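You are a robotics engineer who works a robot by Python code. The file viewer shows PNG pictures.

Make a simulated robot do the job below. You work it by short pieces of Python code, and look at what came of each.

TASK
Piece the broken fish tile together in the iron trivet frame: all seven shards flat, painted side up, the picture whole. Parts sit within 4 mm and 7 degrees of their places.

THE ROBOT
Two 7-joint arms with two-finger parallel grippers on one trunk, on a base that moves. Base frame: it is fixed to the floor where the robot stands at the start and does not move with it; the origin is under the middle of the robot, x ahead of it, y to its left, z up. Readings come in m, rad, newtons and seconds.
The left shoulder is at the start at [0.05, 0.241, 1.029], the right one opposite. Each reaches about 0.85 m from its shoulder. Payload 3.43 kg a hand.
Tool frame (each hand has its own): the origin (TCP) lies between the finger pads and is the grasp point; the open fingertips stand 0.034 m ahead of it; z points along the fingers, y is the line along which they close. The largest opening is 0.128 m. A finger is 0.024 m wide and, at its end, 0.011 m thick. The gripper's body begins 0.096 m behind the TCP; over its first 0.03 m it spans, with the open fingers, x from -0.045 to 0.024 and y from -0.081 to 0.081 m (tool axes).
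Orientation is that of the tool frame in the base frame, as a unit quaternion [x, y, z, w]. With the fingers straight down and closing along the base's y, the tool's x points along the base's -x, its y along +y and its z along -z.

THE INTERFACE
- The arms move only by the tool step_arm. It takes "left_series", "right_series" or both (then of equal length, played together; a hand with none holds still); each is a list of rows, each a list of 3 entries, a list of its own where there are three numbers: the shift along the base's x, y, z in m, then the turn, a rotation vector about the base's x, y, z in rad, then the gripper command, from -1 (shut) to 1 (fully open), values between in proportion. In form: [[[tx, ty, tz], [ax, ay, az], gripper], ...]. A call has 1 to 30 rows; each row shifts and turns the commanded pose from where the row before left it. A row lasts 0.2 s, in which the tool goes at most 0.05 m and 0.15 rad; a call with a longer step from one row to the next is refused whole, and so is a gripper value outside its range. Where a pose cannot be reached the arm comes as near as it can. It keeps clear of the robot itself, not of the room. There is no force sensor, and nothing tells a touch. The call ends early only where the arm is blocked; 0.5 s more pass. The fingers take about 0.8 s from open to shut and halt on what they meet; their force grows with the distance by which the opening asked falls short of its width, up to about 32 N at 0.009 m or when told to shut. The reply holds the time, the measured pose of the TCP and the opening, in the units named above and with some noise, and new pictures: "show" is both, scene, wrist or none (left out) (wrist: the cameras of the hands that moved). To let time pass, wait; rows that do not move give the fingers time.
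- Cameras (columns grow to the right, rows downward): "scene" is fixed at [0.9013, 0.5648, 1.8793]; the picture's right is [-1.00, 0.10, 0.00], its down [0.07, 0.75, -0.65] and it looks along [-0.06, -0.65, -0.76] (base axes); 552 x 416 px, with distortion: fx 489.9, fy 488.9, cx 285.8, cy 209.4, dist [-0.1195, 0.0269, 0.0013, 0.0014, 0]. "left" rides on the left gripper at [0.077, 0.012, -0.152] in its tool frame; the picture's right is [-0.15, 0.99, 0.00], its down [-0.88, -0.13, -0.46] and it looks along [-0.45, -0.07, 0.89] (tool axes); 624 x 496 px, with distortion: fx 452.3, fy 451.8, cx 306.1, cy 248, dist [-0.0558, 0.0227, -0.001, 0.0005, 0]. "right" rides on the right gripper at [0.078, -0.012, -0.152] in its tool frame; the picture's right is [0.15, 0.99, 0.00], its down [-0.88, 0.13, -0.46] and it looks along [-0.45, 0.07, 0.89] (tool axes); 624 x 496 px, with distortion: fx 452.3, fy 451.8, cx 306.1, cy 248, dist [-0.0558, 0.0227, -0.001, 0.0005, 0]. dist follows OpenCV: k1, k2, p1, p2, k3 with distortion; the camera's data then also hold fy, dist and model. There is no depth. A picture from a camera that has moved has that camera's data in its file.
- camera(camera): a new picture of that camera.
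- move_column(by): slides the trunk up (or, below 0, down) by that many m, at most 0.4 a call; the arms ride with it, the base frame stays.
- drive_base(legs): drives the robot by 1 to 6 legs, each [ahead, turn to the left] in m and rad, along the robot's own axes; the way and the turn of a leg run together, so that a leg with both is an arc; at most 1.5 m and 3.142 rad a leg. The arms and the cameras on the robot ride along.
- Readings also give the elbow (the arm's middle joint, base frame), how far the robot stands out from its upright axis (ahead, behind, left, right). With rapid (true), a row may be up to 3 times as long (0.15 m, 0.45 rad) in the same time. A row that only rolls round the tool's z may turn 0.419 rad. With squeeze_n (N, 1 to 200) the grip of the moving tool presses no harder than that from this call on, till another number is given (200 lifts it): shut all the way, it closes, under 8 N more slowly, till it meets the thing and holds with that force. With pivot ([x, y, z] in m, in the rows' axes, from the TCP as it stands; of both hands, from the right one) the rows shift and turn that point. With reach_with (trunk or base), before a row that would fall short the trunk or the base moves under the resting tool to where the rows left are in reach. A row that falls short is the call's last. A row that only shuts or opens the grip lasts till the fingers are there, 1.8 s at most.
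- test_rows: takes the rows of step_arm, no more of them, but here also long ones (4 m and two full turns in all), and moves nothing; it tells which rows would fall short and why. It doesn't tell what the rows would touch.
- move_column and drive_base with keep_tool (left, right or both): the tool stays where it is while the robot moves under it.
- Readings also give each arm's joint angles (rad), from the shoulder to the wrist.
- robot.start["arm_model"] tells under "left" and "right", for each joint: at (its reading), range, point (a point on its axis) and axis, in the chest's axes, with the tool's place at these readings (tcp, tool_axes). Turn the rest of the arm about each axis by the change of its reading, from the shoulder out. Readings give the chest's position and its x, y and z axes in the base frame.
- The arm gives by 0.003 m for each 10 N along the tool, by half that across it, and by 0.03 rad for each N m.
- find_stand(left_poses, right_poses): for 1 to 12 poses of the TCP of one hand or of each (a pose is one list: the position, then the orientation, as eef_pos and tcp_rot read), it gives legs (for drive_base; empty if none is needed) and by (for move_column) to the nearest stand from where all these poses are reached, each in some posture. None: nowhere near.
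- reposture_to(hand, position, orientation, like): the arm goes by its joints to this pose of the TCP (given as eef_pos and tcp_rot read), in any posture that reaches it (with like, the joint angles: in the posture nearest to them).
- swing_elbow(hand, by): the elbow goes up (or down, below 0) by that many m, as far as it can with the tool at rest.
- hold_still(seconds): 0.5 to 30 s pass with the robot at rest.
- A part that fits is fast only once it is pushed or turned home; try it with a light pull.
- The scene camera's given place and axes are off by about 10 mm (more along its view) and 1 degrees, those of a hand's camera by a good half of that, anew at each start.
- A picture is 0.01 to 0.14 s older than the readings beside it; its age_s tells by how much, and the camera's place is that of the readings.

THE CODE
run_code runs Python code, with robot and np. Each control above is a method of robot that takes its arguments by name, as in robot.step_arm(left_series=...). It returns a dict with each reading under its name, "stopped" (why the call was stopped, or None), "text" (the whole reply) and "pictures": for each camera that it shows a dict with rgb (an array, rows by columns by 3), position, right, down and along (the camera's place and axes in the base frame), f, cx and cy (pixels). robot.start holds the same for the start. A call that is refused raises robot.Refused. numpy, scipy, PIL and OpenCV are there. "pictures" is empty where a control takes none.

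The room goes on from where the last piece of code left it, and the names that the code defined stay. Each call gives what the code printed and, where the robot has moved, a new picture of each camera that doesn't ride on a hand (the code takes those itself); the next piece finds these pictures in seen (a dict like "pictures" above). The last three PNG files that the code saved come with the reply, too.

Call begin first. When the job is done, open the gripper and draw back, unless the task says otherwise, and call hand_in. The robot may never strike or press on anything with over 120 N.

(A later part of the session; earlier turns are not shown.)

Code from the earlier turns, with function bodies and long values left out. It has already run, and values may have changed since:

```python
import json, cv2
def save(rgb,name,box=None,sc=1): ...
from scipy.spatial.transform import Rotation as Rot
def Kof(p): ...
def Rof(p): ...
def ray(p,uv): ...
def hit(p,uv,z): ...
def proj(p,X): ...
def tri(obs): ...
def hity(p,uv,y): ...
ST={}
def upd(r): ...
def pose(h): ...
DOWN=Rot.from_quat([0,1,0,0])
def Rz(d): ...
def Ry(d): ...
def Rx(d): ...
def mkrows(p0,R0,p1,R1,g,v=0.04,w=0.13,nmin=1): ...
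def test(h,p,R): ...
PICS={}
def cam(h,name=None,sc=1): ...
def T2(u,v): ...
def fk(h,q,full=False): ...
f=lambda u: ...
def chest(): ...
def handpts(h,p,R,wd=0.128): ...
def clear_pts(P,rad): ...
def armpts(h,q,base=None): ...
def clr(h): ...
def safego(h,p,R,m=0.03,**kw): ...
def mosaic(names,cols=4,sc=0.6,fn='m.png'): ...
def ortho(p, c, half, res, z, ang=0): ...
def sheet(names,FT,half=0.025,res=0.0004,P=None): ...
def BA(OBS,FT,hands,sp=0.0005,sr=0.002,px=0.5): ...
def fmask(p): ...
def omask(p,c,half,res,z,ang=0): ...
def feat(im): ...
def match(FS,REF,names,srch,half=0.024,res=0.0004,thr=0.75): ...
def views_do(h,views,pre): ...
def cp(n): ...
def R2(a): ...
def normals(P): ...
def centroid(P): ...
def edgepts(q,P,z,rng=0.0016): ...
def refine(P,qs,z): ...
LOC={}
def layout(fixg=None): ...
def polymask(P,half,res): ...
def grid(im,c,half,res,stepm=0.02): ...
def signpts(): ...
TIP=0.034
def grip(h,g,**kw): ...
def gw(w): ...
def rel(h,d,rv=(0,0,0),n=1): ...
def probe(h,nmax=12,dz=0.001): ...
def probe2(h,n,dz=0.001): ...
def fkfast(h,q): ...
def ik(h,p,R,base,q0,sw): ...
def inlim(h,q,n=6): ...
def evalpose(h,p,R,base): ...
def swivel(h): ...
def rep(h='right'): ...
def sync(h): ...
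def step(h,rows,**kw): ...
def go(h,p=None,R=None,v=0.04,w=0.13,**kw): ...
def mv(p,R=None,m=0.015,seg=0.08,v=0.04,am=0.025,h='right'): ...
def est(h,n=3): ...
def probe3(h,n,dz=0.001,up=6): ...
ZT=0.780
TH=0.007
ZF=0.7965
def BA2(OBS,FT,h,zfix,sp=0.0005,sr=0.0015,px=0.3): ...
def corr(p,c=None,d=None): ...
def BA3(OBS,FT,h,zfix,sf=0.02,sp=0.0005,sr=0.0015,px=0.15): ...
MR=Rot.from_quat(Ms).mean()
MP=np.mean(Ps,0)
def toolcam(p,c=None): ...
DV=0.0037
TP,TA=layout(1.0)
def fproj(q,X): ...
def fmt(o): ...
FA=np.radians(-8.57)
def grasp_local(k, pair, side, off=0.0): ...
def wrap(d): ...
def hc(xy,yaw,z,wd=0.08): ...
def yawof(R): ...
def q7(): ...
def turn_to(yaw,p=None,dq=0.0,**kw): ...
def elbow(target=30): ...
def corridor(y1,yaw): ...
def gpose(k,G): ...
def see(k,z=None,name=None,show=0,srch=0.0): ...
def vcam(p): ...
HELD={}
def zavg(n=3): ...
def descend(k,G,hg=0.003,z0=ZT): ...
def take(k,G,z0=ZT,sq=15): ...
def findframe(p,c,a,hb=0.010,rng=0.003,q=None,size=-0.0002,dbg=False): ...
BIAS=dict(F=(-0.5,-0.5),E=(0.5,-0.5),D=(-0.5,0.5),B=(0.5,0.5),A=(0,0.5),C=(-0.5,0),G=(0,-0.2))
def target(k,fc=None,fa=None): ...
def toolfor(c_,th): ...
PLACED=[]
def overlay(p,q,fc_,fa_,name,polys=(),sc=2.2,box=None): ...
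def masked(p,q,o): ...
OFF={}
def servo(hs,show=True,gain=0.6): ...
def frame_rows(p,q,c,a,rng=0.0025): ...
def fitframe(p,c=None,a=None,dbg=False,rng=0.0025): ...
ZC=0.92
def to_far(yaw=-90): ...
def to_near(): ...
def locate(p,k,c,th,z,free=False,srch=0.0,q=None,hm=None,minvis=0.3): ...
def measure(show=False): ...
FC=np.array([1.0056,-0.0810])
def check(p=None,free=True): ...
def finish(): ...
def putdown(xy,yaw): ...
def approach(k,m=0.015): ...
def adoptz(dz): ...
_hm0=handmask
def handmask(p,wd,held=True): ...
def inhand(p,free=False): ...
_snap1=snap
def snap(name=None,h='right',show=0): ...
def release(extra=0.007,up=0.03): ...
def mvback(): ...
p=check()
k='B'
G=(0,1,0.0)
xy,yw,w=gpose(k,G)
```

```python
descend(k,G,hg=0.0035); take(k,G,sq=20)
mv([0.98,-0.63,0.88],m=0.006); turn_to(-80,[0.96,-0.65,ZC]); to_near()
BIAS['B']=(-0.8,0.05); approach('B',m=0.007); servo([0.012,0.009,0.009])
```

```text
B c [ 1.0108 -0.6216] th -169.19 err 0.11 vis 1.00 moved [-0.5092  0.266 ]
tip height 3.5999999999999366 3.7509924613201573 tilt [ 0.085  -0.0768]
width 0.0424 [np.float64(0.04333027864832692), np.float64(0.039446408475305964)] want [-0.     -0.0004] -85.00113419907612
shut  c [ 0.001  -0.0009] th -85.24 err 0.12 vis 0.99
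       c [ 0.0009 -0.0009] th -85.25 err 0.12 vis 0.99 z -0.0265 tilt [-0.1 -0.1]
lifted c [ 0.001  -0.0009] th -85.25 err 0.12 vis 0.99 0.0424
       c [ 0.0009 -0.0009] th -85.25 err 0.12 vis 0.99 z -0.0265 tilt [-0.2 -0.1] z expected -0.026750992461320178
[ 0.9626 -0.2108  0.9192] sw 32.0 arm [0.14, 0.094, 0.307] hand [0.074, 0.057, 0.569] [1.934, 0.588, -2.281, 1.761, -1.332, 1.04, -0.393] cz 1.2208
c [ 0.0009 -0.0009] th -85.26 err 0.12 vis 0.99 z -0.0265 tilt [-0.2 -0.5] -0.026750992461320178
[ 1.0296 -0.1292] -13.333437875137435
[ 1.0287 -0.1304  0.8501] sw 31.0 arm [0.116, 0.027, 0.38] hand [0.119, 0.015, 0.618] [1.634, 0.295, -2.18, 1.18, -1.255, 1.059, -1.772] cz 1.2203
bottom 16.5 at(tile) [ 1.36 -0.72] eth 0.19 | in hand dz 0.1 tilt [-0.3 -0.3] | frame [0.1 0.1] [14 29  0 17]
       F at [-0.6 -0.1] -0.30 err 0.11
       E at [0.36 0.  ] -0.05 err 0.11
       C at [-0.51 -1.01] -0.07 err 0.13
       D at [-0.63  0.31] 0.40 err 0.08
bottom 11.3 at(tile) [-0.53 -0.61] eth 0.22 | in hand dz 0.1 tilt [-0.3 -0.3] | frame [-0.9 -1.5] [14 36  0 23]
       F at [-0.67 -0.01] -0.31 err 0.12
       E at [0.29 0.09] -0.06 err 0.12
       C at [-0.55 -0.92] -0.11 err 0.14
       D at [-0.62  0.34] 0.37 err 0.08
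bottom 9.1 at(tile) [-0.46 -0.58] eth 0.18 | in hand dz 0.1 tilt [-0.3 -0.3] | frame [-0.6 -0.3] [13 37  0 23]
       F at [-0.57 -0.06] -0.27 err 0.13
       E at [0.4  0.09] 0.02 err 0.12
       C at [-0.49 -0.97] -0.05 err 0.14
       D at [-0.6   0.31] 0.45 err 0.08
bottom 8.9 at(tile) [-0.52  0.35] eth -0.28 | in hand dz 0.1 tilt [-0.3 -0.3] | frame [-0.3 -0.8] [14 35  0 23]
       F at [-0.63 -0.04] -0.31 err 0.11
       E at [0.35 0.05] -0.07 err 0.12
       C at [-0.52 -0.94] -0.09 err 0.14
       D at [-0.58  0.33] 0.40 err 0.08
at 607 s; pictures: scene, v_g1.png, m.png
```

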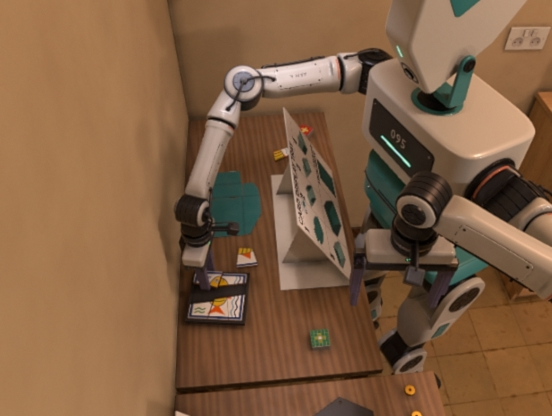

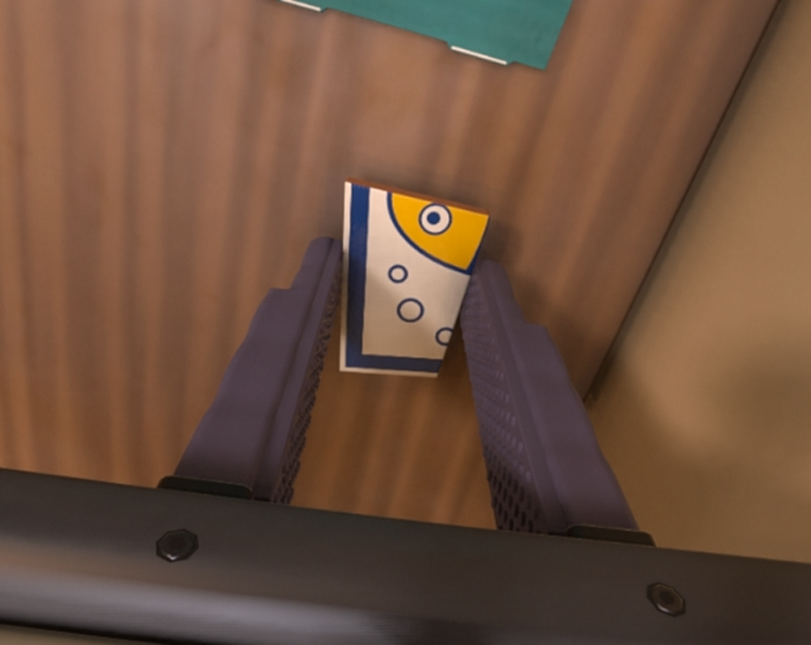

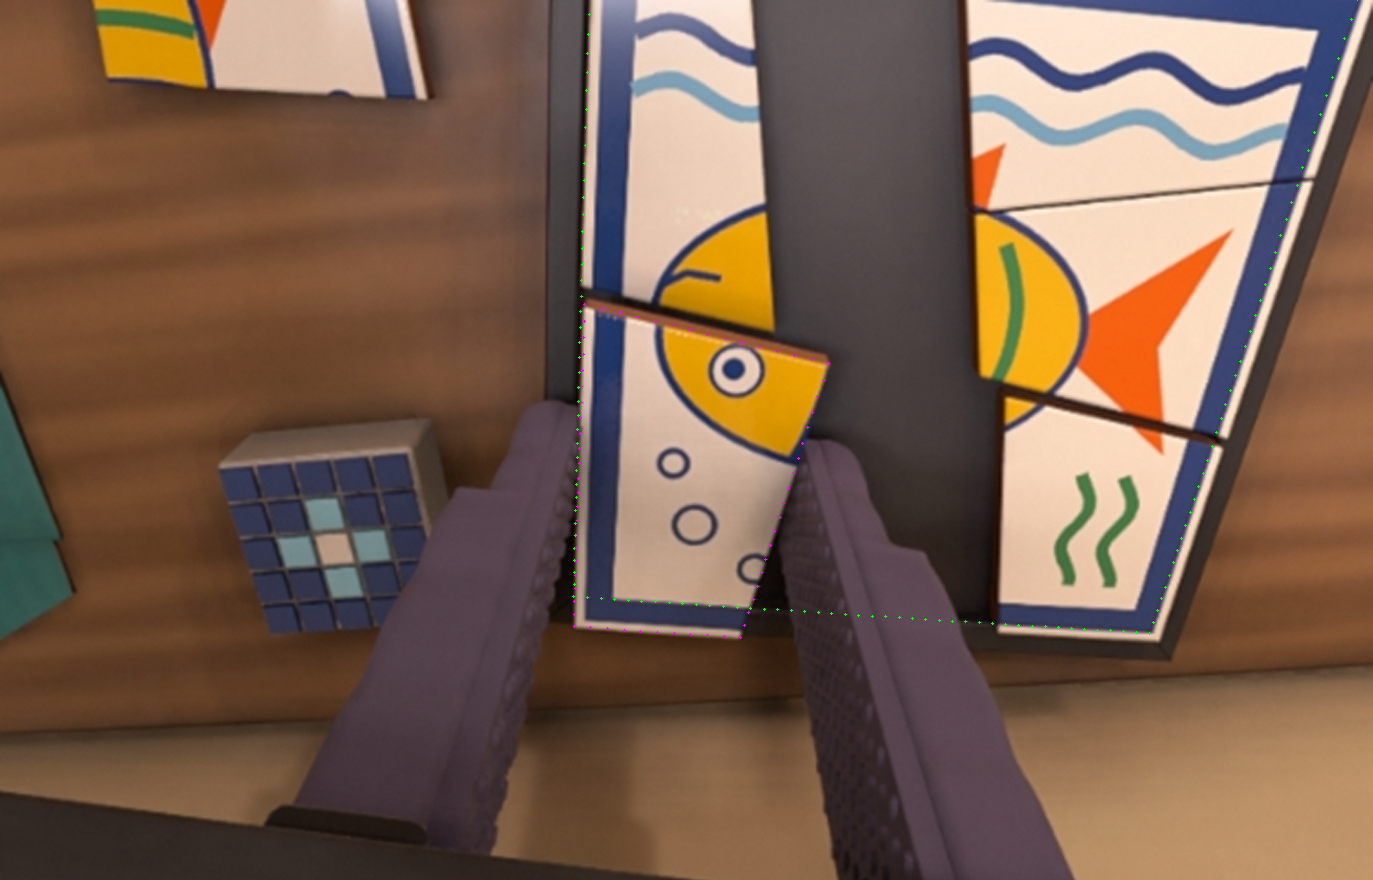

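```python
import io,contextlib
def brief(fn,*a,**k):
    b=io.StringIO()
    try:
        with contextlib.redirect_stdout(b): r=fn(*a,**k)
    finally:
        L=b.getvalue().splitlines(); last=max([i for i,l in enumerate(L) if l.startswith('bottom')] or [0])
        print('\n'.join(l for i,l in enumerate(L) if not l.startswith('     ') or i>last))
    return r
BIAS['B']=(-0.8,0.35); brief(servo,[0.0058],show=False)
BIAS['B']=(-0.8,-0.3); brief(servo,[0.0052,0.003,0.0018])
```

```text
bottom 8.9 at(tile) [-0.58  0.43] eth -0.33 | in hand dz 0.1 tilt [-0.3 -0.3] | frame [-0.4 -0.8] [14 35  0 23]
bottom 5.8 at(tile) [-1.62  0.17] eth -0.30 | in hand dz 0.1 tilt [-0.3 -0.3] | frame [ 0.7 -0.7] [13 35  0 23]
       F at [-0.61 -0.16] -0.31 err 0.12
       E at [ 0.36 -0.07] -0.05 err 0.12
       C at [-0.51 -1.06] -0.09 err 0.14
       D at [-0.59  0.23] 0.37 err 0.08
bottom 5.9 at(tile) [-1.52  0.29] eth -0.27 | in hand dz 0.1 tilt [-0.4 -0.3] | frame [ 0.6 -0.7] [13 34  0 23]
bottom 5.6 at(tile) [-0.48  0.59] eth 0.19 | in hand dz 0.1 tilt [-0.4 -0.3] | frame [ 0.1 -0.7] [14 33  0 23]
bottom 2.7 at(tile) [-1.52 -0.58] eth 0.18 | in hand dz 0.1 tilt [-0.4 -0.3] | frame [ 0.7 -0.3] [12 34  0 23]
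bottom 2.7 at(tile) [-0.51 -0.36] eth 0.18 | in hand dz 0.1 tilt [-0.4 -0.3] | frame [-0.5 -0.2] [13 32  0 22]
       F at [-0.61  0.05] -0.27 err 0.12
       E at [0.34 0.08] -0.04 err 0.12
       C at [-0.51 -0.87] -0.06 err 0.14
       D at [-0.61  0.38] 0.43 err 0.08
at 611 s; pictures: scene, m.png
```

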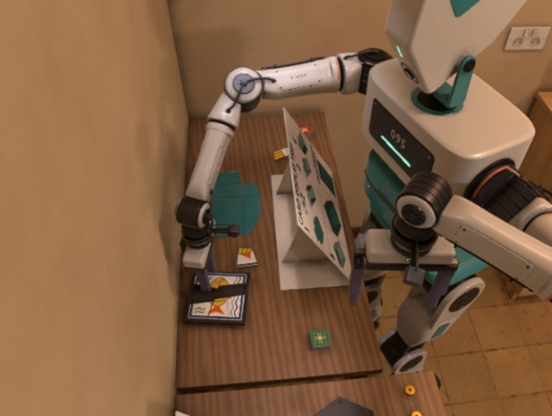

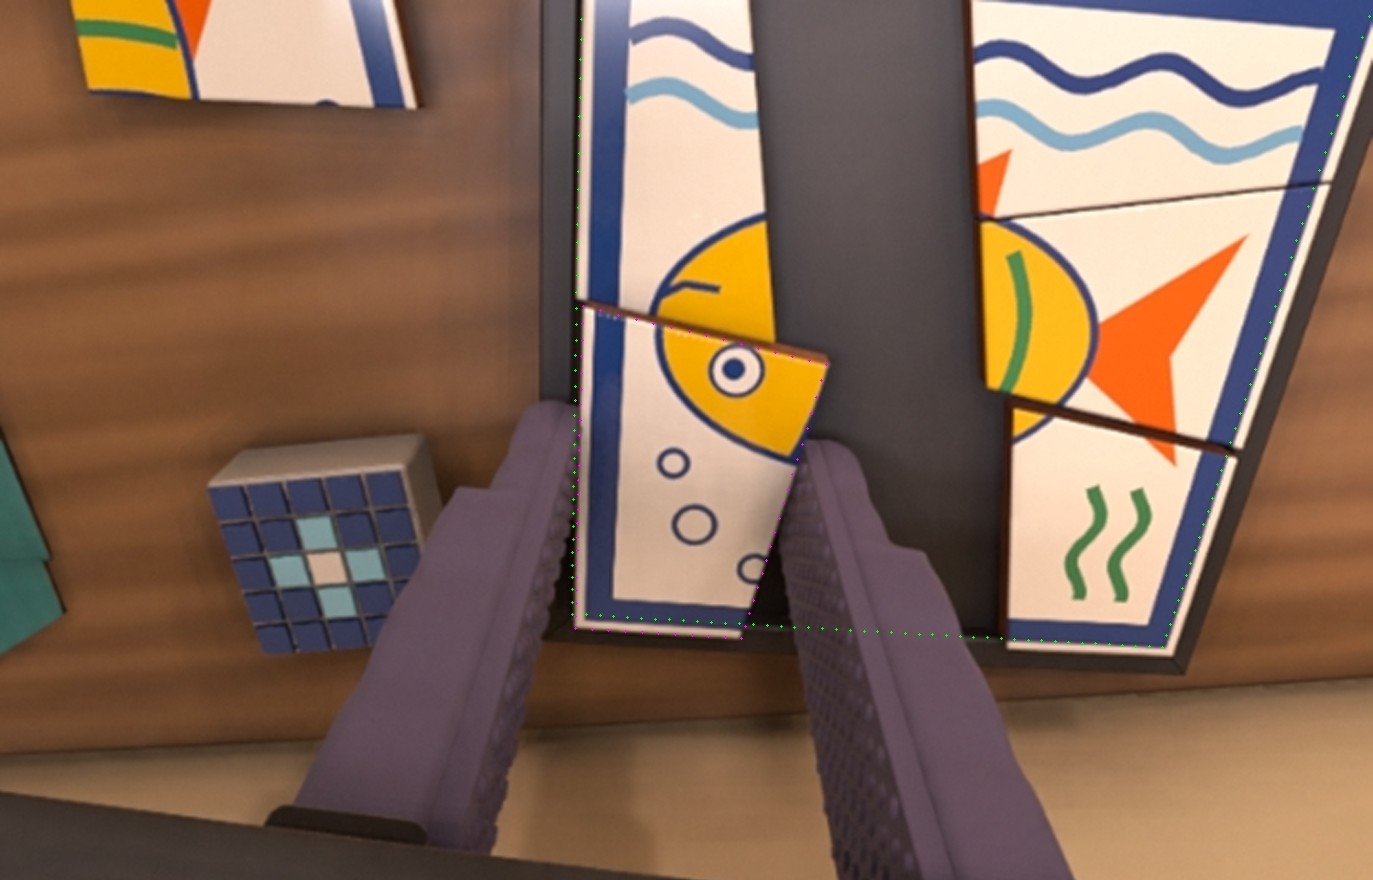

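```python
BIAS['B']=(0.6,0.45); e=brief(servo,[0.0015,0.0014],gain=0.7,show=False)
```

```text
bottom 2.7 at(tile) [-0.55 -0.42] eth 0.17 | in hand dz 0.1 tilt [-0.4 -0.3] | frame [-0.5 -0.2] [13 32  0 22]
bottom 0.6 at(tile) [ 0.57 -0.68] eth -0.26 | in hand dz 0.1 tilt [-0.4 -0.3] | frame [ 0.9 -0.4] [ 5 31  0 23]
bottom 1.5 at(tile) [0.46 0.44] eth -0.27 | in hand dz 0.1 tilt [-0.4 -0.3] | frame [ 0.1 -0.8] [15 30  0 23]
       F at [-0.67 -0.07] -0.32 err 0.13
       E at [ 0.31 -0.11] -0.16 err 0.12
       C at [-0.55 -0.99] -0.09 err 0.14
       D at [-0.61  0.3 ] 0.37 err 0.09
at 614 s; pictures: scene
```

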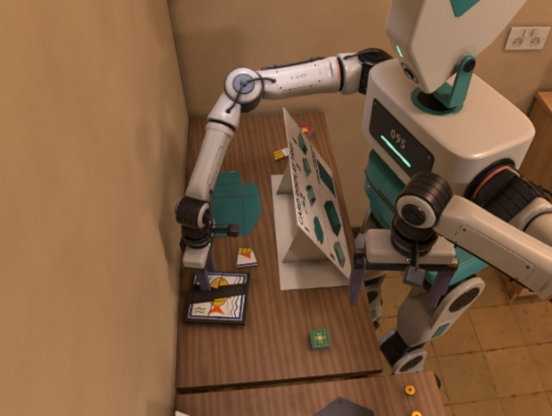

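```python
finish(); mvback(); grip('right',gw(0.10)); p=check(); save(p['rgb'],'t1.png',sc=1.5)
k='A';G=(0,-1,0.009); xy,yw,w=gpose(k,G); print(xy,wrap(yw),w,clear_pts(*handpts('right',np.r_[xy,ZT+TIP],Rz(yw)*DOWN,0.06)))
grip('right',gw(w+0.016)); mv([0.95,-0.2,0.89]); turn_to(-150); turn_to(yw+20,[*xy,0.87]); rep()
```

```text
frame [0.4 0.5] 0.1 [27 22  0 23]
F [-0.62 -0.06] -0.35 deg err 0.12 vis 0.80 dz -0.8 tilt [0.1 0.3]
E [ 0.29 -0.14] -0.18 deg err 0.12 vis 0.84 dz -0.2 tilt [-0.6 -1.7]
C [-0.5  -0.98] -0.10 deg err 0.14 vis 1.00 dz 0.2 tilt [-0.  -0.1]
D [-0.57  0.29] 0.39 deg err 0.08 vis 1.00 dz -0.2 tilt [-0.2  0. ]
B [0.58 0.24] -0.27 deg err 0.12 vis 1.00 dz -0.5 tilt [-0.1  0. ]
frame [-0.6 -0.3] 0.04 [32 34 45 45]
F [-0.62 -0.17] -0.25 deg err 0.10 vis 1.00 dz -0.1 tilt [-0.1 -0.2]
E [ 0.31 -0.12] -0.16 deg err 0.08 vis 1.00 dz 0.4 tilt [-0.5 -0.7]
C [-0.55 -1.05] -0.05 deg err 0.10 vis 0.92 dz 0.1 tilt [-0. -0.]
D hidden
B [0.51 0.29] -0.17 deg err 0.08 vis 1.00 dz -0.4 tilt [-0.1  0.1]
[ 0.9289 -0.2112] 91.69661204056314 0.04831778204033708 {'sign': 0.039, 'wx': 0.096, 'wy': 0.517}
[ 0.9284 -0.2119  0.8693] sw 26.4 arm [0.087, 0.127, 0.3] hand [0.043, 0.094, 0.526] [1.768, 0.632, -2.204, 1.843, -1.545, 1.031, 2.698] cz 1.2201
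at 631 s; pictures: scene, t1.png
```

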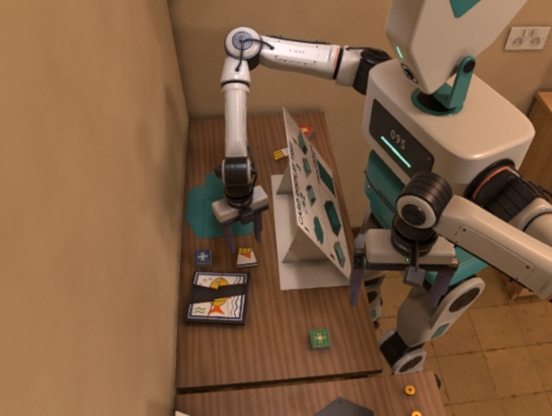

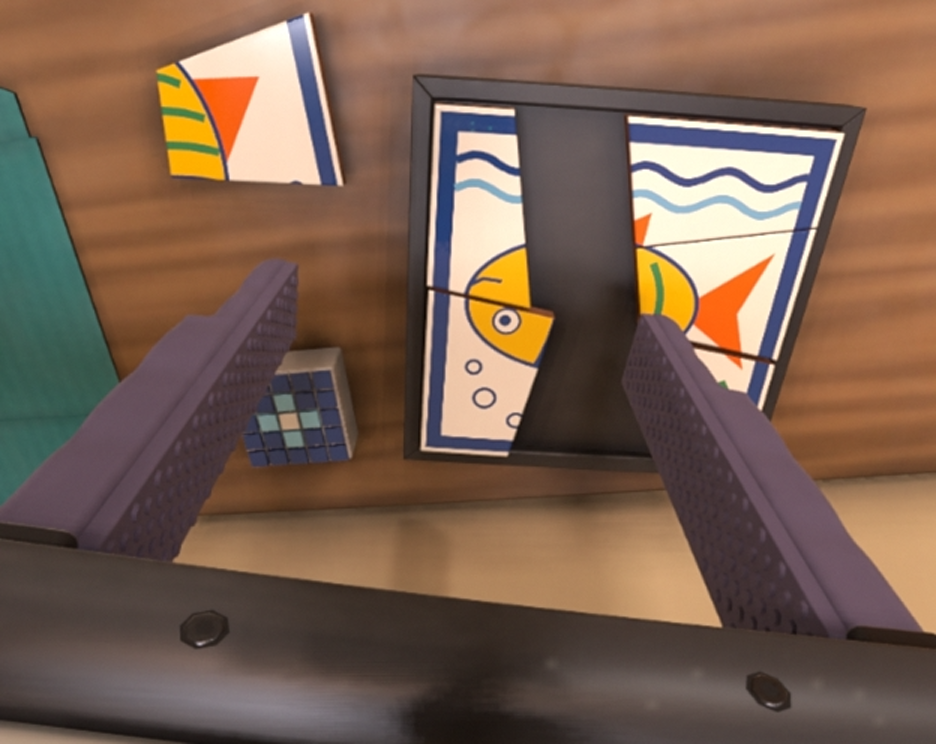

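```python
elbow(45); rep()
print(test('right',[*xy,ZT+TIP+0.004],Rz(yw)*DOWN))
base=np.r_[ST['chest position'],ST['robot x, y, heading'][2]]
for sw in(25,35,45,55): print(ik('right',[*xy,ZT+TIP+0.004],Rz(yw)*DOWN,base,ST['right_joint angles'],np.radians(sw)))
```

```text
[ 0.9285 -0.2121  0.8693] sw 44.8 arm [0.087, 0.127, 0.346] hand [0.043, 0.094, 0.526] [1.977, 0.452, -2.512, 1.843, -1.323, 0.775, 2.649] cz 1.2196
every row is in reach
[ 1.6173  0.607  -2.1842  1.7652 -1.6539  0.9882  3.0651]
[ 1.7371  0.5212 -2.3619  1.7651 -1.5485  0.8514  3.0703]
[ 1.8332  0.4198 -2.519   1.7653 -1.4288  0.715   3.0545]
[ 1.9076  0.3069 -2.6589  1.7654 -1.2819  0.5814  3.0065]
at 632 s; pictures: scene
```

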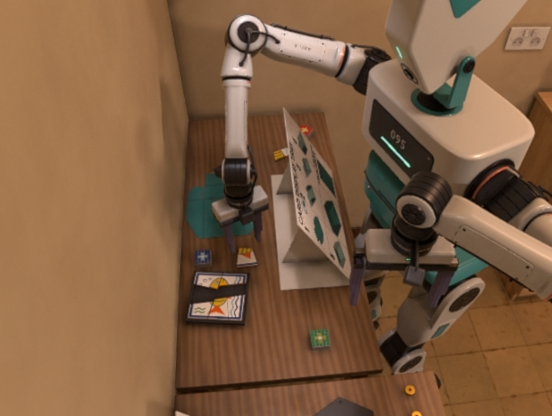

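```python
G=(0,1,-0.009); xy,yw,w=gpose(k,G); mv([0.95,-0.21,0.885]); turn_to(yw); elbow(36); mv([*xy,0.86],yw); rep(); see(k)
descend(k,G,hg=0.0025); rep(); take(k,G)
putdown([0.945,-0.213],yw+35)
G=(0,-1,0.009); xy,yw,w=gpose(k,G); print(xy,wrap(yw),w); grip('right',gw(w+0.014)); mv([0.95,-0.21,0.885]); turn_to(yw); elbow(36); mv([*xy,0.86],yw); rep(); see(k,name='t',show=1.3);
```

```text
[ 0.9276 -0.2127  0.8599] sw 33.0 arm [0.083, 0.127, 0.315] hand [0.055, 0.097, 0.574] [1.833, 0.572, -2.327, 1.836, -1.492, 0.93, -0.094] cz 1.2171
A c [ 0.9303 -0.2016] th 1.54 err 0.08 vis 1.00 moved [1.3729 0.5759]
A c [ 0.9292 -0.202 ] th 1.52 err 0.11 vis 1.00 moved [-1.0272 -0.3921]
tip height 3.4999999999999476 2.993209876543168 tilt [0.4036 0.087 ]
[ 0.9293 -0.2111  0.8175] sw 25.4 arm [0.071, 0.129, 0.309] hand [0.045, 0.096, 0.575] [1.625, 0.604, -2.192, 1.772, -1.66, 0.984, -0.065] cz 1.2175
width 0.0469 [np.float64(0.04831778204033708), np.float64(0.039281092898180825)] want [-0.009   0.0002] 89.75902743349907
shut  c [-0.0089  0.0002] th 89.78 err 0.12 vis 0.99
       c [-0.0085  0.0003] th 89.71 err 0.10 vis 0.99 z -0.0271 tilt [-0.2 -0.4]
lifted c [-0.0089  0.0002] th 89.76 err 0.12 vis 0.99 0.0469
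       c [-0.0086  0.0003] th 89.69 err 0.10 vis 0.99 z -0.0270 tilt [-0.3 -0.4] z expected -0.02599320987654319
c [-0.0087  0.0003] th 89.78 err 0.08 vis 0.99 z -0.0267 tilt [-0.5 -0.1]
A c [ 0.9386 -0.2078] th 36.80 err 0.07 vis 1.00 moved [-1.2223 -1.7011]
[ 0.9438 -0.2151] 127.03860483742358 0.04831778204033708
[ 0.9428 -0.2149  0.8586] sw 33.0 arm [0.094, 0.115, 0.316] hand [0.06, 0.077, 0.536] [1.808, 0.574, -2.323, 1.784, -1.485, 0.929, 2.388] cz 1.2222
A c [ 0.9383 -0.2072] th 36.98 err 0.15 vis 1.00 moved [-0.3325  0.5672]
at 666 s; pictures: scene, v_g1.png, v_t.png
```

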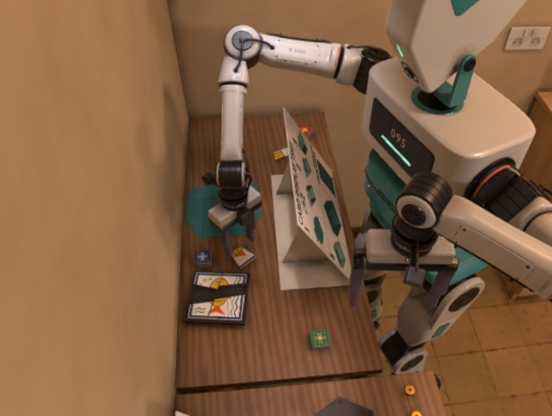

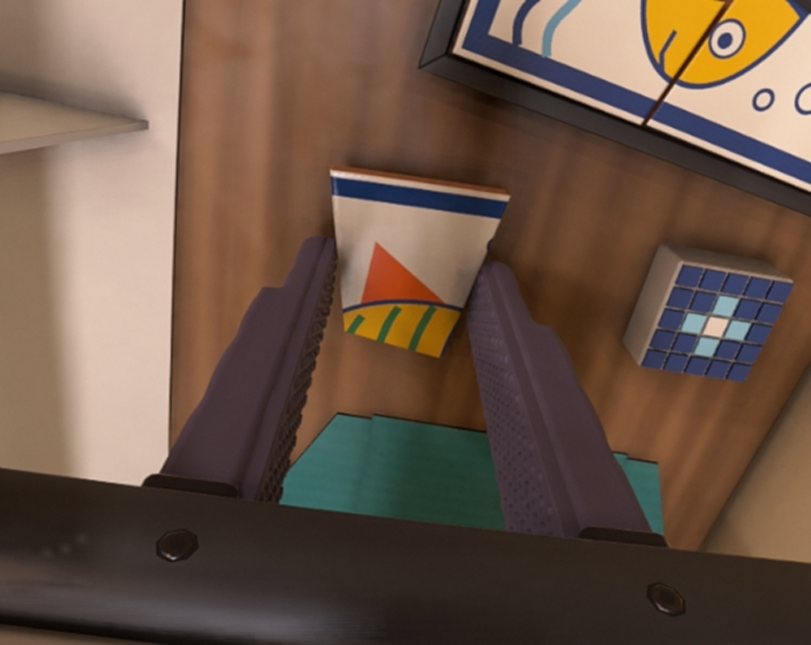

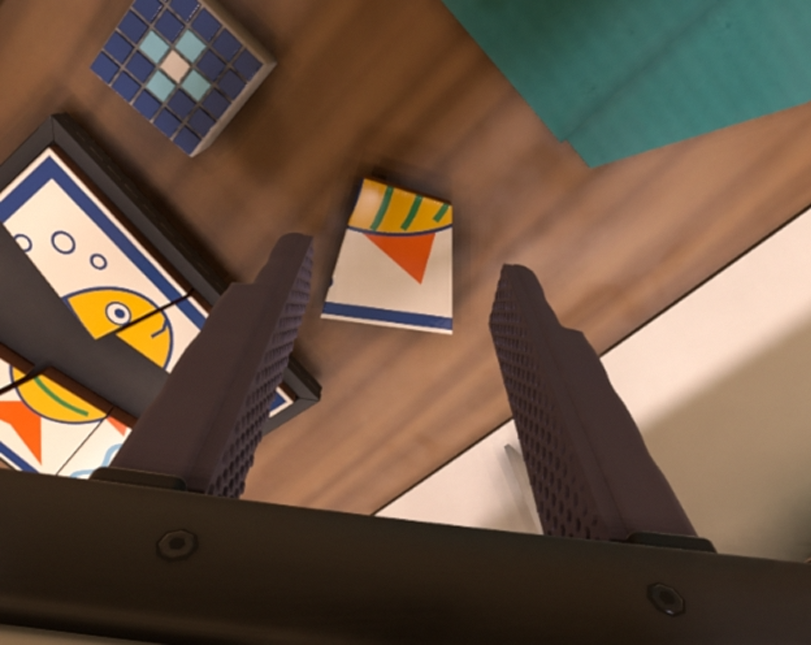

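```python
descend(k,G,hg=0.0038); take(k,G,sq=20)
mv([0.955,-0.2,0.89]); turn_to(-80); elbow(35)
BIAS['A']=(-0.05,-0.2); approach('A',m=0.007); brief(servo,[0.012,0.0095,0.0095])
```

```text
A c [ 0.9395 -0.2076] th 36.86 err 0.10 vis 1.00 moved [ 1.2364 -0.4   ]
tip height 4.2999999999999705 3.8074074074073705 tilt [-0.2564  0.2564]
width 0.0464 [np.float64(0.039281092898180825), np.float64(0.04831778204033708)] want [ 0.009  -0.0002] -90.24097256650093
shut  c [ 0.0094 -0.0003] th -90.04 err 0.12 vis 0.97
       c [ 0.0102 -0.0003] th -90.07 err 0.08 vis 0.97 z -0.0281 tilt [-0.5 -0.1]
lifted c [ 0.0094 -0.0003] th -90.03 err 0.13 vis 0.97 0.0464
       c [ 0.0102 -0.0003] th -90.08 err 0.08 vis 0.97 z -0.0280 tilt [-0.5 -0.1] z expected -0.02680740740740739
c [ 0.0101 -0.0003] th -90.05 err 0.09 vis 0.97 z -0.0278 tilt [-0.7 -0.1] -0.02680740740740739
[ 1.0346 -0.0863] -8.366184983827566
[ 1.0362 -0.0849  0.8514] sw 33.3 arm [0.106, 0.02, 0.38] hand [0.125, 0.015, 0.667] [1.616, 0.14, -2.196, 0.983, -1.154, 1.096, -1.918] cz 1.214
bottom 16.6 at(tile) [-0.66  1.5 ] eth -0.19 | in hand dz -1.4 tilt [-0.5  0. ] | frame [-0.1 -0.9] [ 0 40  0 37]
bottom 12.7 at(tile) [-0.45 -0.69] eth -0.18 | in hand dz -1.4 tilt [-0.5  0. ] | frame [0.  0.3] [ 0 39  0 38]
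bottom 9.4 at(tile) [0.54 0.77] eth -0.18 | in hand dz -1.3 tilt [-0.5  0. ] | frame [-0. -0.] [ 0 40  0 38]
bottom 9.1 at(tile) [ 0.18 -0.33] eth 0.33 | in hand dz -1.4 tilt [-0.5  0. ] | frame [0.  0.3] [ 0 40  0 38]
       F at [-0.6  -0.27] -0.25 err 0.12
       E at [ 0.31 -0.24] -0.12 err 0.11
       C at [-0.53 -1.2 ] -0.04 err 0.14
       B at [0.51 0.21] -0.20 err 0.12
at 692 s; pictures: scene, v_g1.png, m.png
```

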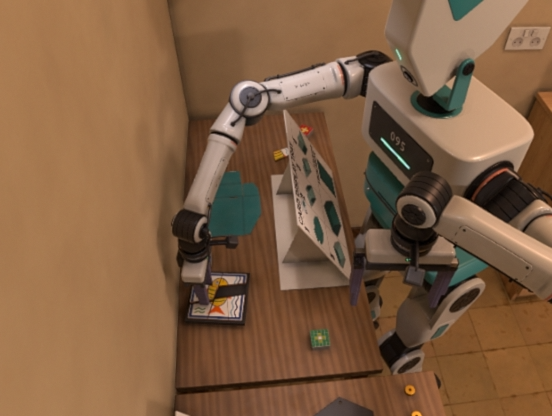

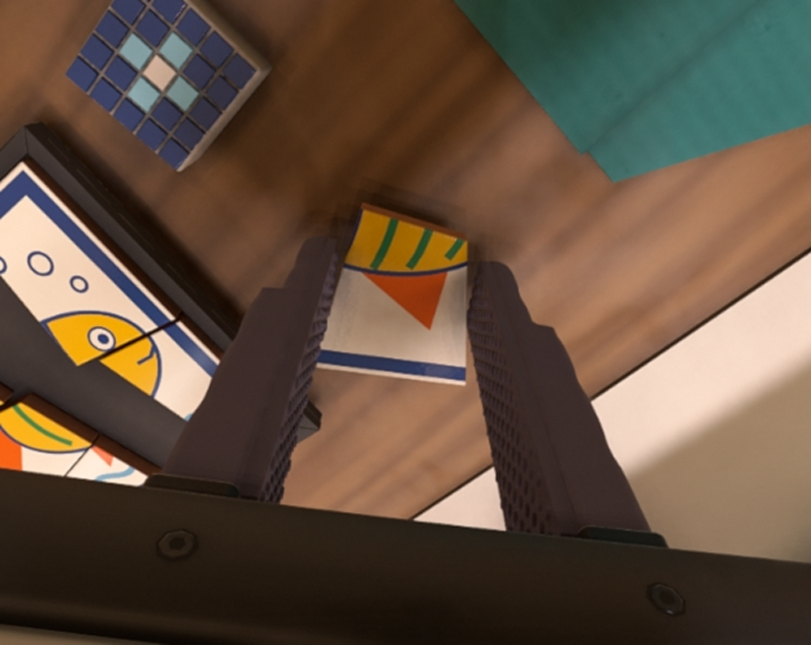

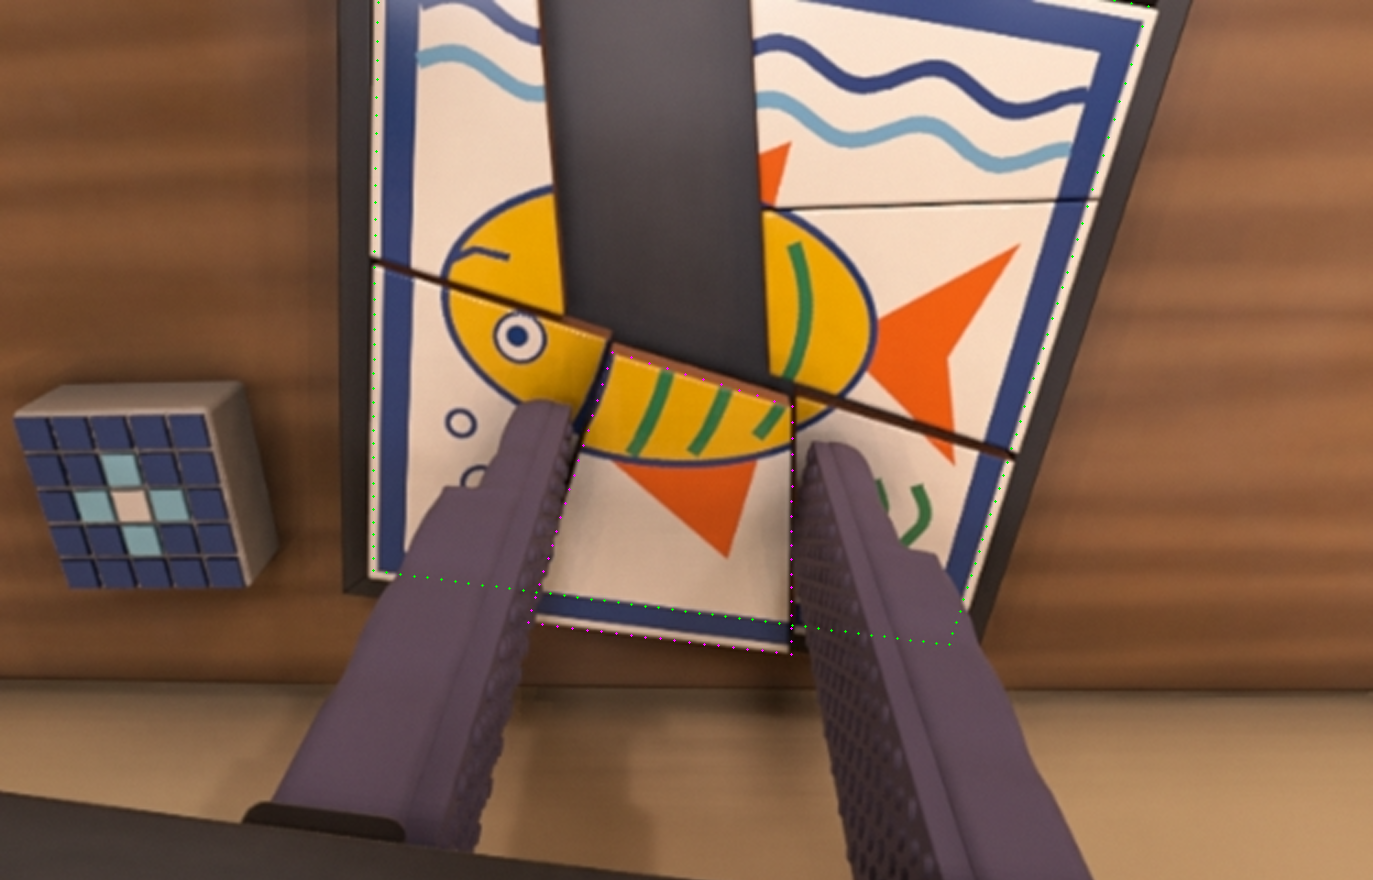

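```python
def measure(show=False):
    k=HELD['k']; p=snap('m'); q,fc_,fa_,cnt,dz=fitframe(p)
    if np.linalg.norm(fc_-FC)>0.003 or cnt.sum()<40: save(p['rgb'],'t.png',sc=2); raise Exception('frame? %s %s'%(fc_,cnt))
    o=inhand(p); of=inhand(p,True); assert o['err']<0.4 and np.linalg.norm(o['c']-HELD['c'])<0.002,o
    Rt=Rot.from_matrix(Rof(p))*MR.inv(); pt=p['position']-Rt.apply(MP)+[0,0,dz]; Rv=Rt*DOWN.inv()
    cw=pt+Rv.apply(np.r_[o['c'],HELD['z']]); thw=np.radians(yawof(Rt))+o['th']; tt=fa_-np.pi/2; N={}
    for j in PLACED:
        oj=locate(p,j,fc_+R2(tt)@(TP[j]+OFF[j][:2]),tt+OFF[j][2],ZF+TH+DV,q=q,minvis=0.4)
        if oj is not None and oj['err']<0.3: N[j]=oj
    sh=np.median([R2(-tt)@(oj['c']-fc_)-TP[j]-OFF[j][:2] for j,oj in N.items()],0); fc_=fc_+R2(tt)@sh
    ct,tt=target(k,fc_,fa_); e=ct-cw[:2]; et=np.radians(wrap(np.degrees(tt-thw))); hb=cw[2]-DV-0.0003-TH-ZF
    s_='bottom %.1f at(tile) %s eth %.2f | in hand dz %.1f tilt %s | shift %s %s'%(hb*1000,((R2(-tt)@(cw[:2]-fc_)-TP[k])*1000).round(2),np.degrees(et),(of['x'][3]-HELD['z'])*1000,np.degrees(of['x'][4:]).round(1),(sh*1000).round(1),cnt)
    for j,oj in N.items(): s_+='\n       %s at %s %.2f err %.2f'%(j,((R2(-tt)@(oj['c']-fc_)-TP[j])*1000).round(2),wrap(np.degrees(oj['th']-tt)),oj['err'])
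    print(s_)
    if show: overlay(p,q,fc_,fa_,'m.png',[(ct+LOC[k]@R2(tt).T,cw[2],(255,0,255))])
    return e,et,hb
adoptz(-0.0011); print(HELD)
BIAS['A']=(-0.05,-0.3); e=brief(servo,[0.0085,0.006,0.0045])
```

```text
{'k': 'A', 'c': array([ 0.0101, -0.0003]), 'th': np.float64(-1.5711468050971569), 'z': np.float64(-0.02790740740740739), 'hg': np.float64(0.004907407407407371), 'G': (0, -1, 0.009)}
bottom 8.0 at(tile) [0.19 0.4 ] eth 0.30 | in hand dz -0.3 tilt [-0.5  0. ] | shift [-0.  -0.1] [ 0 40  0 38]
bottom 9.0 at(tile) [-0.81 -0.65] eth 0.25 | in hand dz -0.3 tilt [-0.5  0. ] | shift [0.  0.2] [ 0 39  0 38]
bottom 5.7 at(tile) [-0.47  0.13] eth -0.24 | in hand dz -0.2 tilt [-0.5  0. ] | shift [ 0.  -0.7] [ 0 39  0 38]
bottom 4.5 at(tile) [-0.48  0.09] eth -0.23 | in hand dz -0.2 tilt [-0.5  0. ] | shift [-0.   0.5] [ 0 39  0 38]
       F at [-0.62 -0.15] -0.24 err 0.13
       E at [ 0.3  -0.13] -0.06 err 0.11
       C at [-0.54 -1.1 ] -0.03 err 0.14
       B at [0.5  0.33] -0.13 err 0.12
at 695 s; pictures: scene, m.png
```

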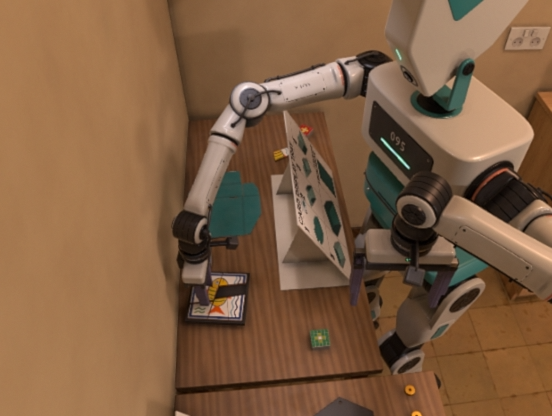

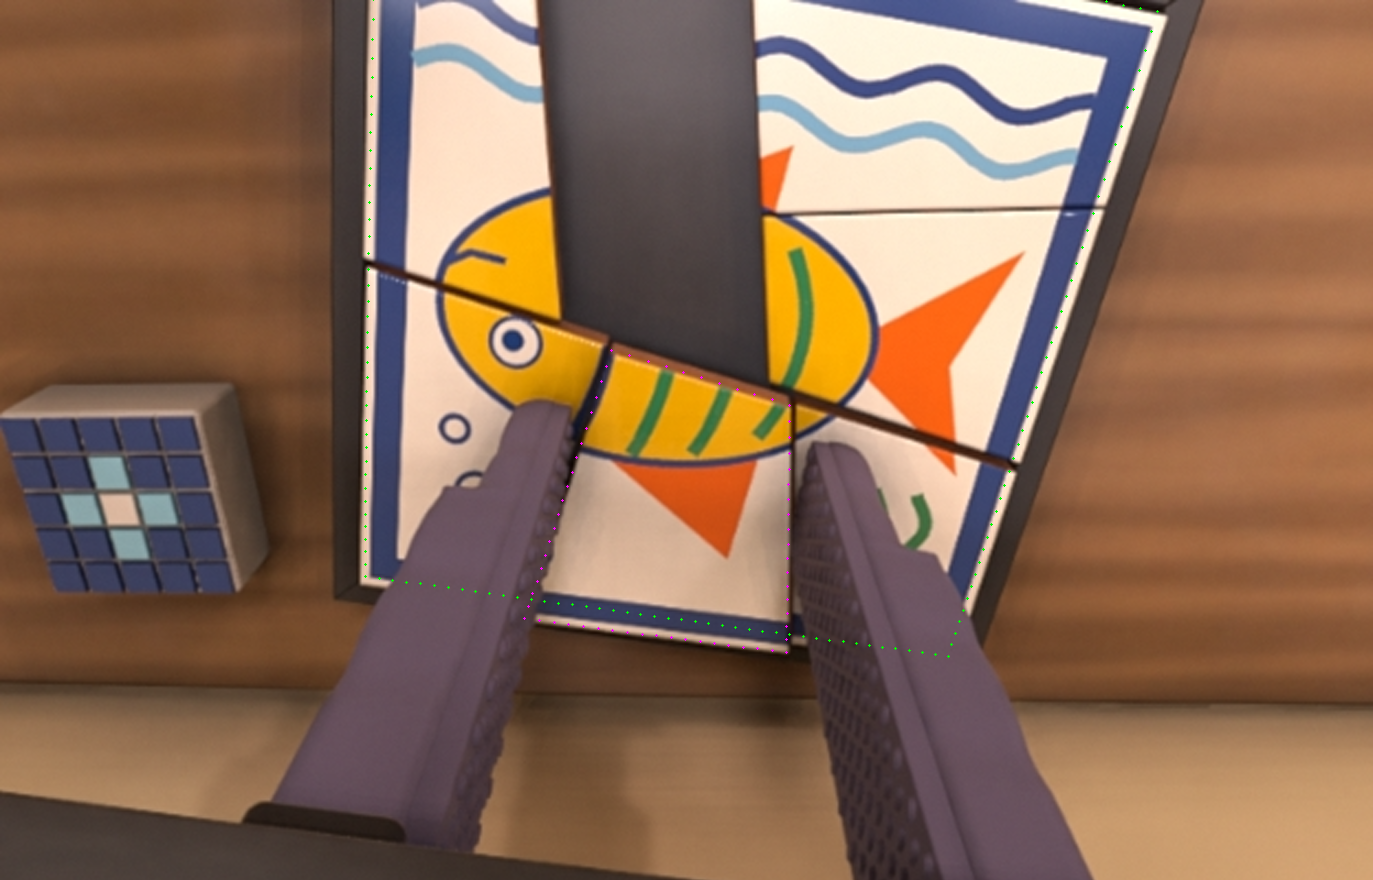

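```python
e=brief(servo,[0.0037],show=False)
finish(); mvback(); grip('right',gw(0.125)); mv([0.99,-0.08,0.88],-8); p=check(); save(p['rgb'],'t1.png',sc=2)
```

```text
bottom 4.5 at(tile) [-0.51  0.12] eth -0.24 | in hand dz -0.2 tilt [-0.5 -0. ] | shift [-0.   0.5] [ 0 39  0 38]
bottom 3.1 at(tile) [-0.19  0.09] eth 0.32 | in hand dz -0.2 tilt [-0.5 -0. ] | shift [-0.   0.8] [ 0 40  0 38]
       F at [-0.61 -0.11] -0.29 err 0.13
       E at [ 0.29 -0.16] -0.05 err 0.12
       C at [-0.52 -1.03] -0.09 err 0.14
       B at [0.49 0.27] -0.15 err 0.12
frame [0.7 0.6] 0.01 [21 37  0 36]
F [-0.61 -0.01] -0.27 deg err 0.12 vis 0.89 dz -1.2 tilt [0.3 0.8]
E [ 0.28 -0.05] -0.04 deg err 0.12 vis 0.79 dz -0.3 tilt [-0.3 -0.3]
C [-0.52 -0.96] -0.07 deg err 0.14 vis 1.00 dz 0.0 tilt [-0.1  0. ]
D hidden
B hidden
A [-0.21 -0.4 ] -0.32 deg err 0.11 vis 1.00 dz -1.2 tilt [-0.2 -0. ]
frame [ 0.5 -1.1] 0.13 [ 1 45 45 33]
F [-0.66 -0.11] -0.23 deg err 0.09 vis 1.00 dz -0.3 tilt [-0.2 -0.1]
E [ 0.23 -0.08] -0.08 deg err 0.08 vis 1.00 dz -0.1 tilt [-0.2  0.1]
C [-0.58 -1.03] -0.00 deg err 0.10 vis 1.00 dz -0.3 tilt [-0.   0.4]
D [-0.87  0.43] -0.17 deg err 0.08 vis 1.00 dz -0.3 tilt [-0.3 -0.1]
B [-0.45  0.27] -0.01 deg err 0.09 vis 1.00 dz -0.6 tilt [-0.2 -0.1]
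A [-0.26 -0.46] -0.28 deg err 0.10 vis 1.00 dz -1.6 tilt [-0.2 -0.1]
at 704 s; pictures: scene, t1.png
```

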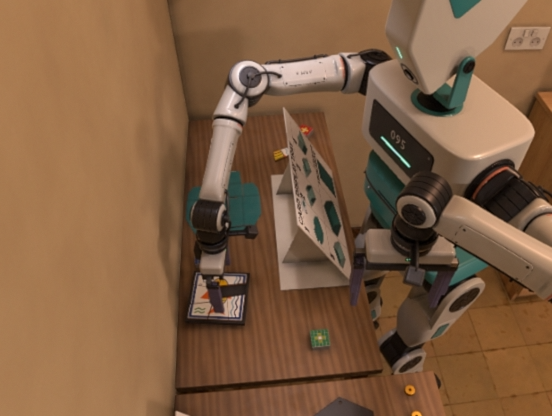

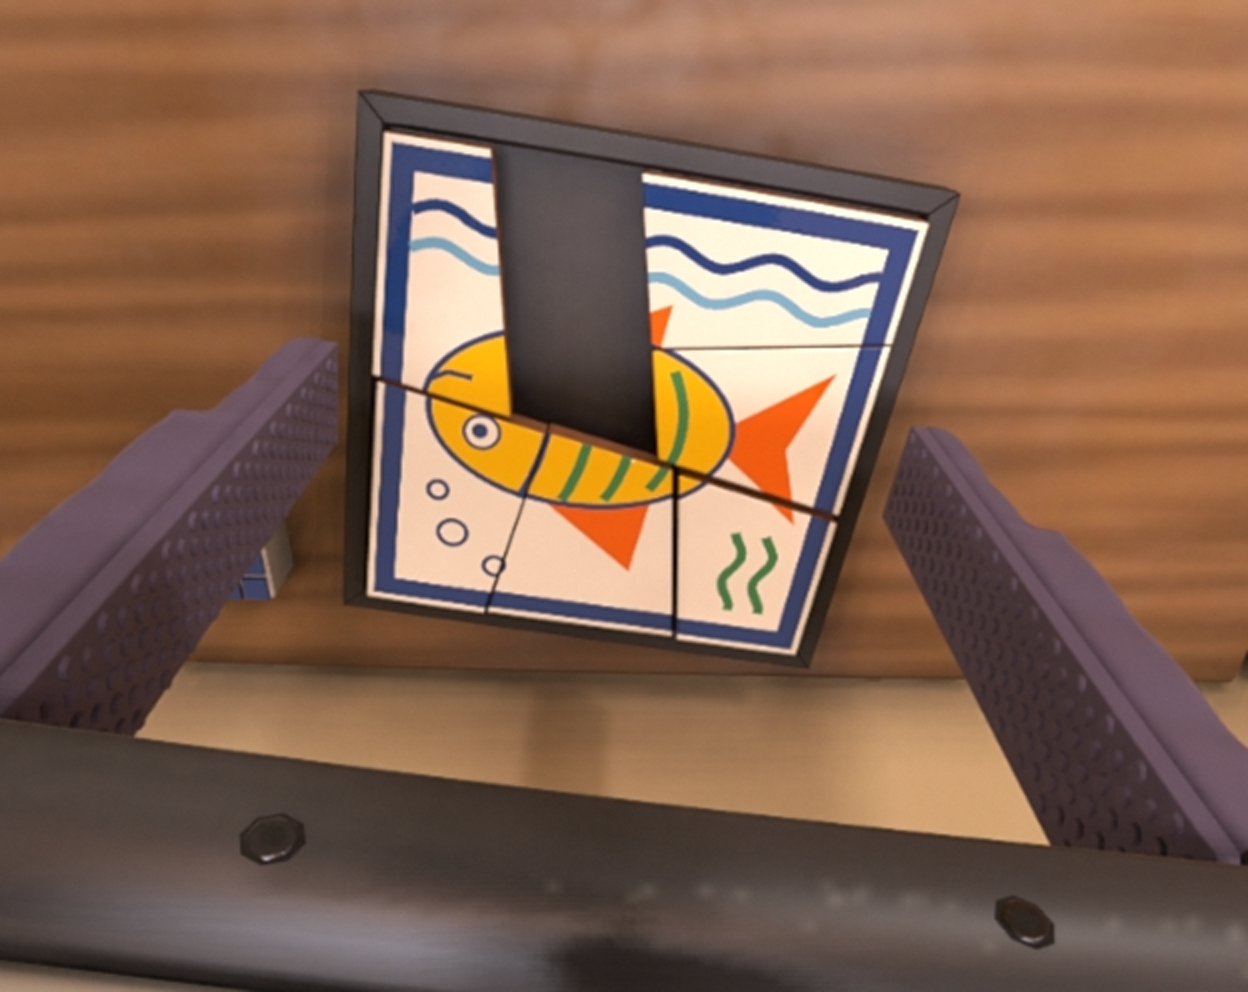

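```python
grip('right',-1,squeeze_n=15)
ps=FA-np.pi/2; nA=-normals(LOC['A'])[1]; PA_=TP['A']+LOC['A']; mid=(PA_[1]+PA_[2])/2; dA=(PA_[1]-PA_[2])/np.linalg.norm(PA_[1]-PA_[2])
ct=mid+dA*0.012-nA*(0.012+0.005); print(ct*1000, np.degrees(np.arctan2(nA[1],nA[0])))
foot=ct+np.array([[0.012,0.011],[0.012,-0.011],[-0.012,-0.011],[-0.012,0.011]])@R2(np.arctan2(nA[1],nA[0])).T
PG=TP['G']+LOC['G']; NG=normals(LOC['G']); print([round(float(((PG[i]-foot)@NG[i]).min()*1000),1) for i in range(4)])
xy=FC+R2(ps)@ct; yw=np.degrees(ps+np.arctan2(nA[1],nA[0]))
mv([*xy,ZF+0.02+TIP],yw); mv([*xy,ZF+0.011+TIP],yw,v=0.01); p=check(); save(p['rgb'],'t1.png',sc=2)
```

```text
[  9.8821 -11.2877] 81.00955640593456
[3.7, 5.0, 41.2, 1.1]
frame [0.3 0.6] 0.06 [ 1 45 45 45]
F [-0.66 -0.14] -0.26 deg err 0.10 vis 1.00 dz -0.3 tilt [-0.  -0.2]
E [ 0.22 -0.09] -0.12 deg err 0.08 vis 0.99 dz -0.1 tilt [-0.3 -0.5]
C [-0.56 -1.08] -0.06 deg err 0.13 vis 0.96 dz -0.1 tilt [0.  0.1]
D [-0.85  0.36] -0.13 deg err 0.09 vis 0.92 dz -0.1 tilt [-0.3 -0.3]
B [-0.48  0.27] 0.00 deg err 0.10 vis 0.54 dz -0.6 tilt [-0.1 -0.2]
A hidden
at 711 s; pictures: scene, t1.png
```

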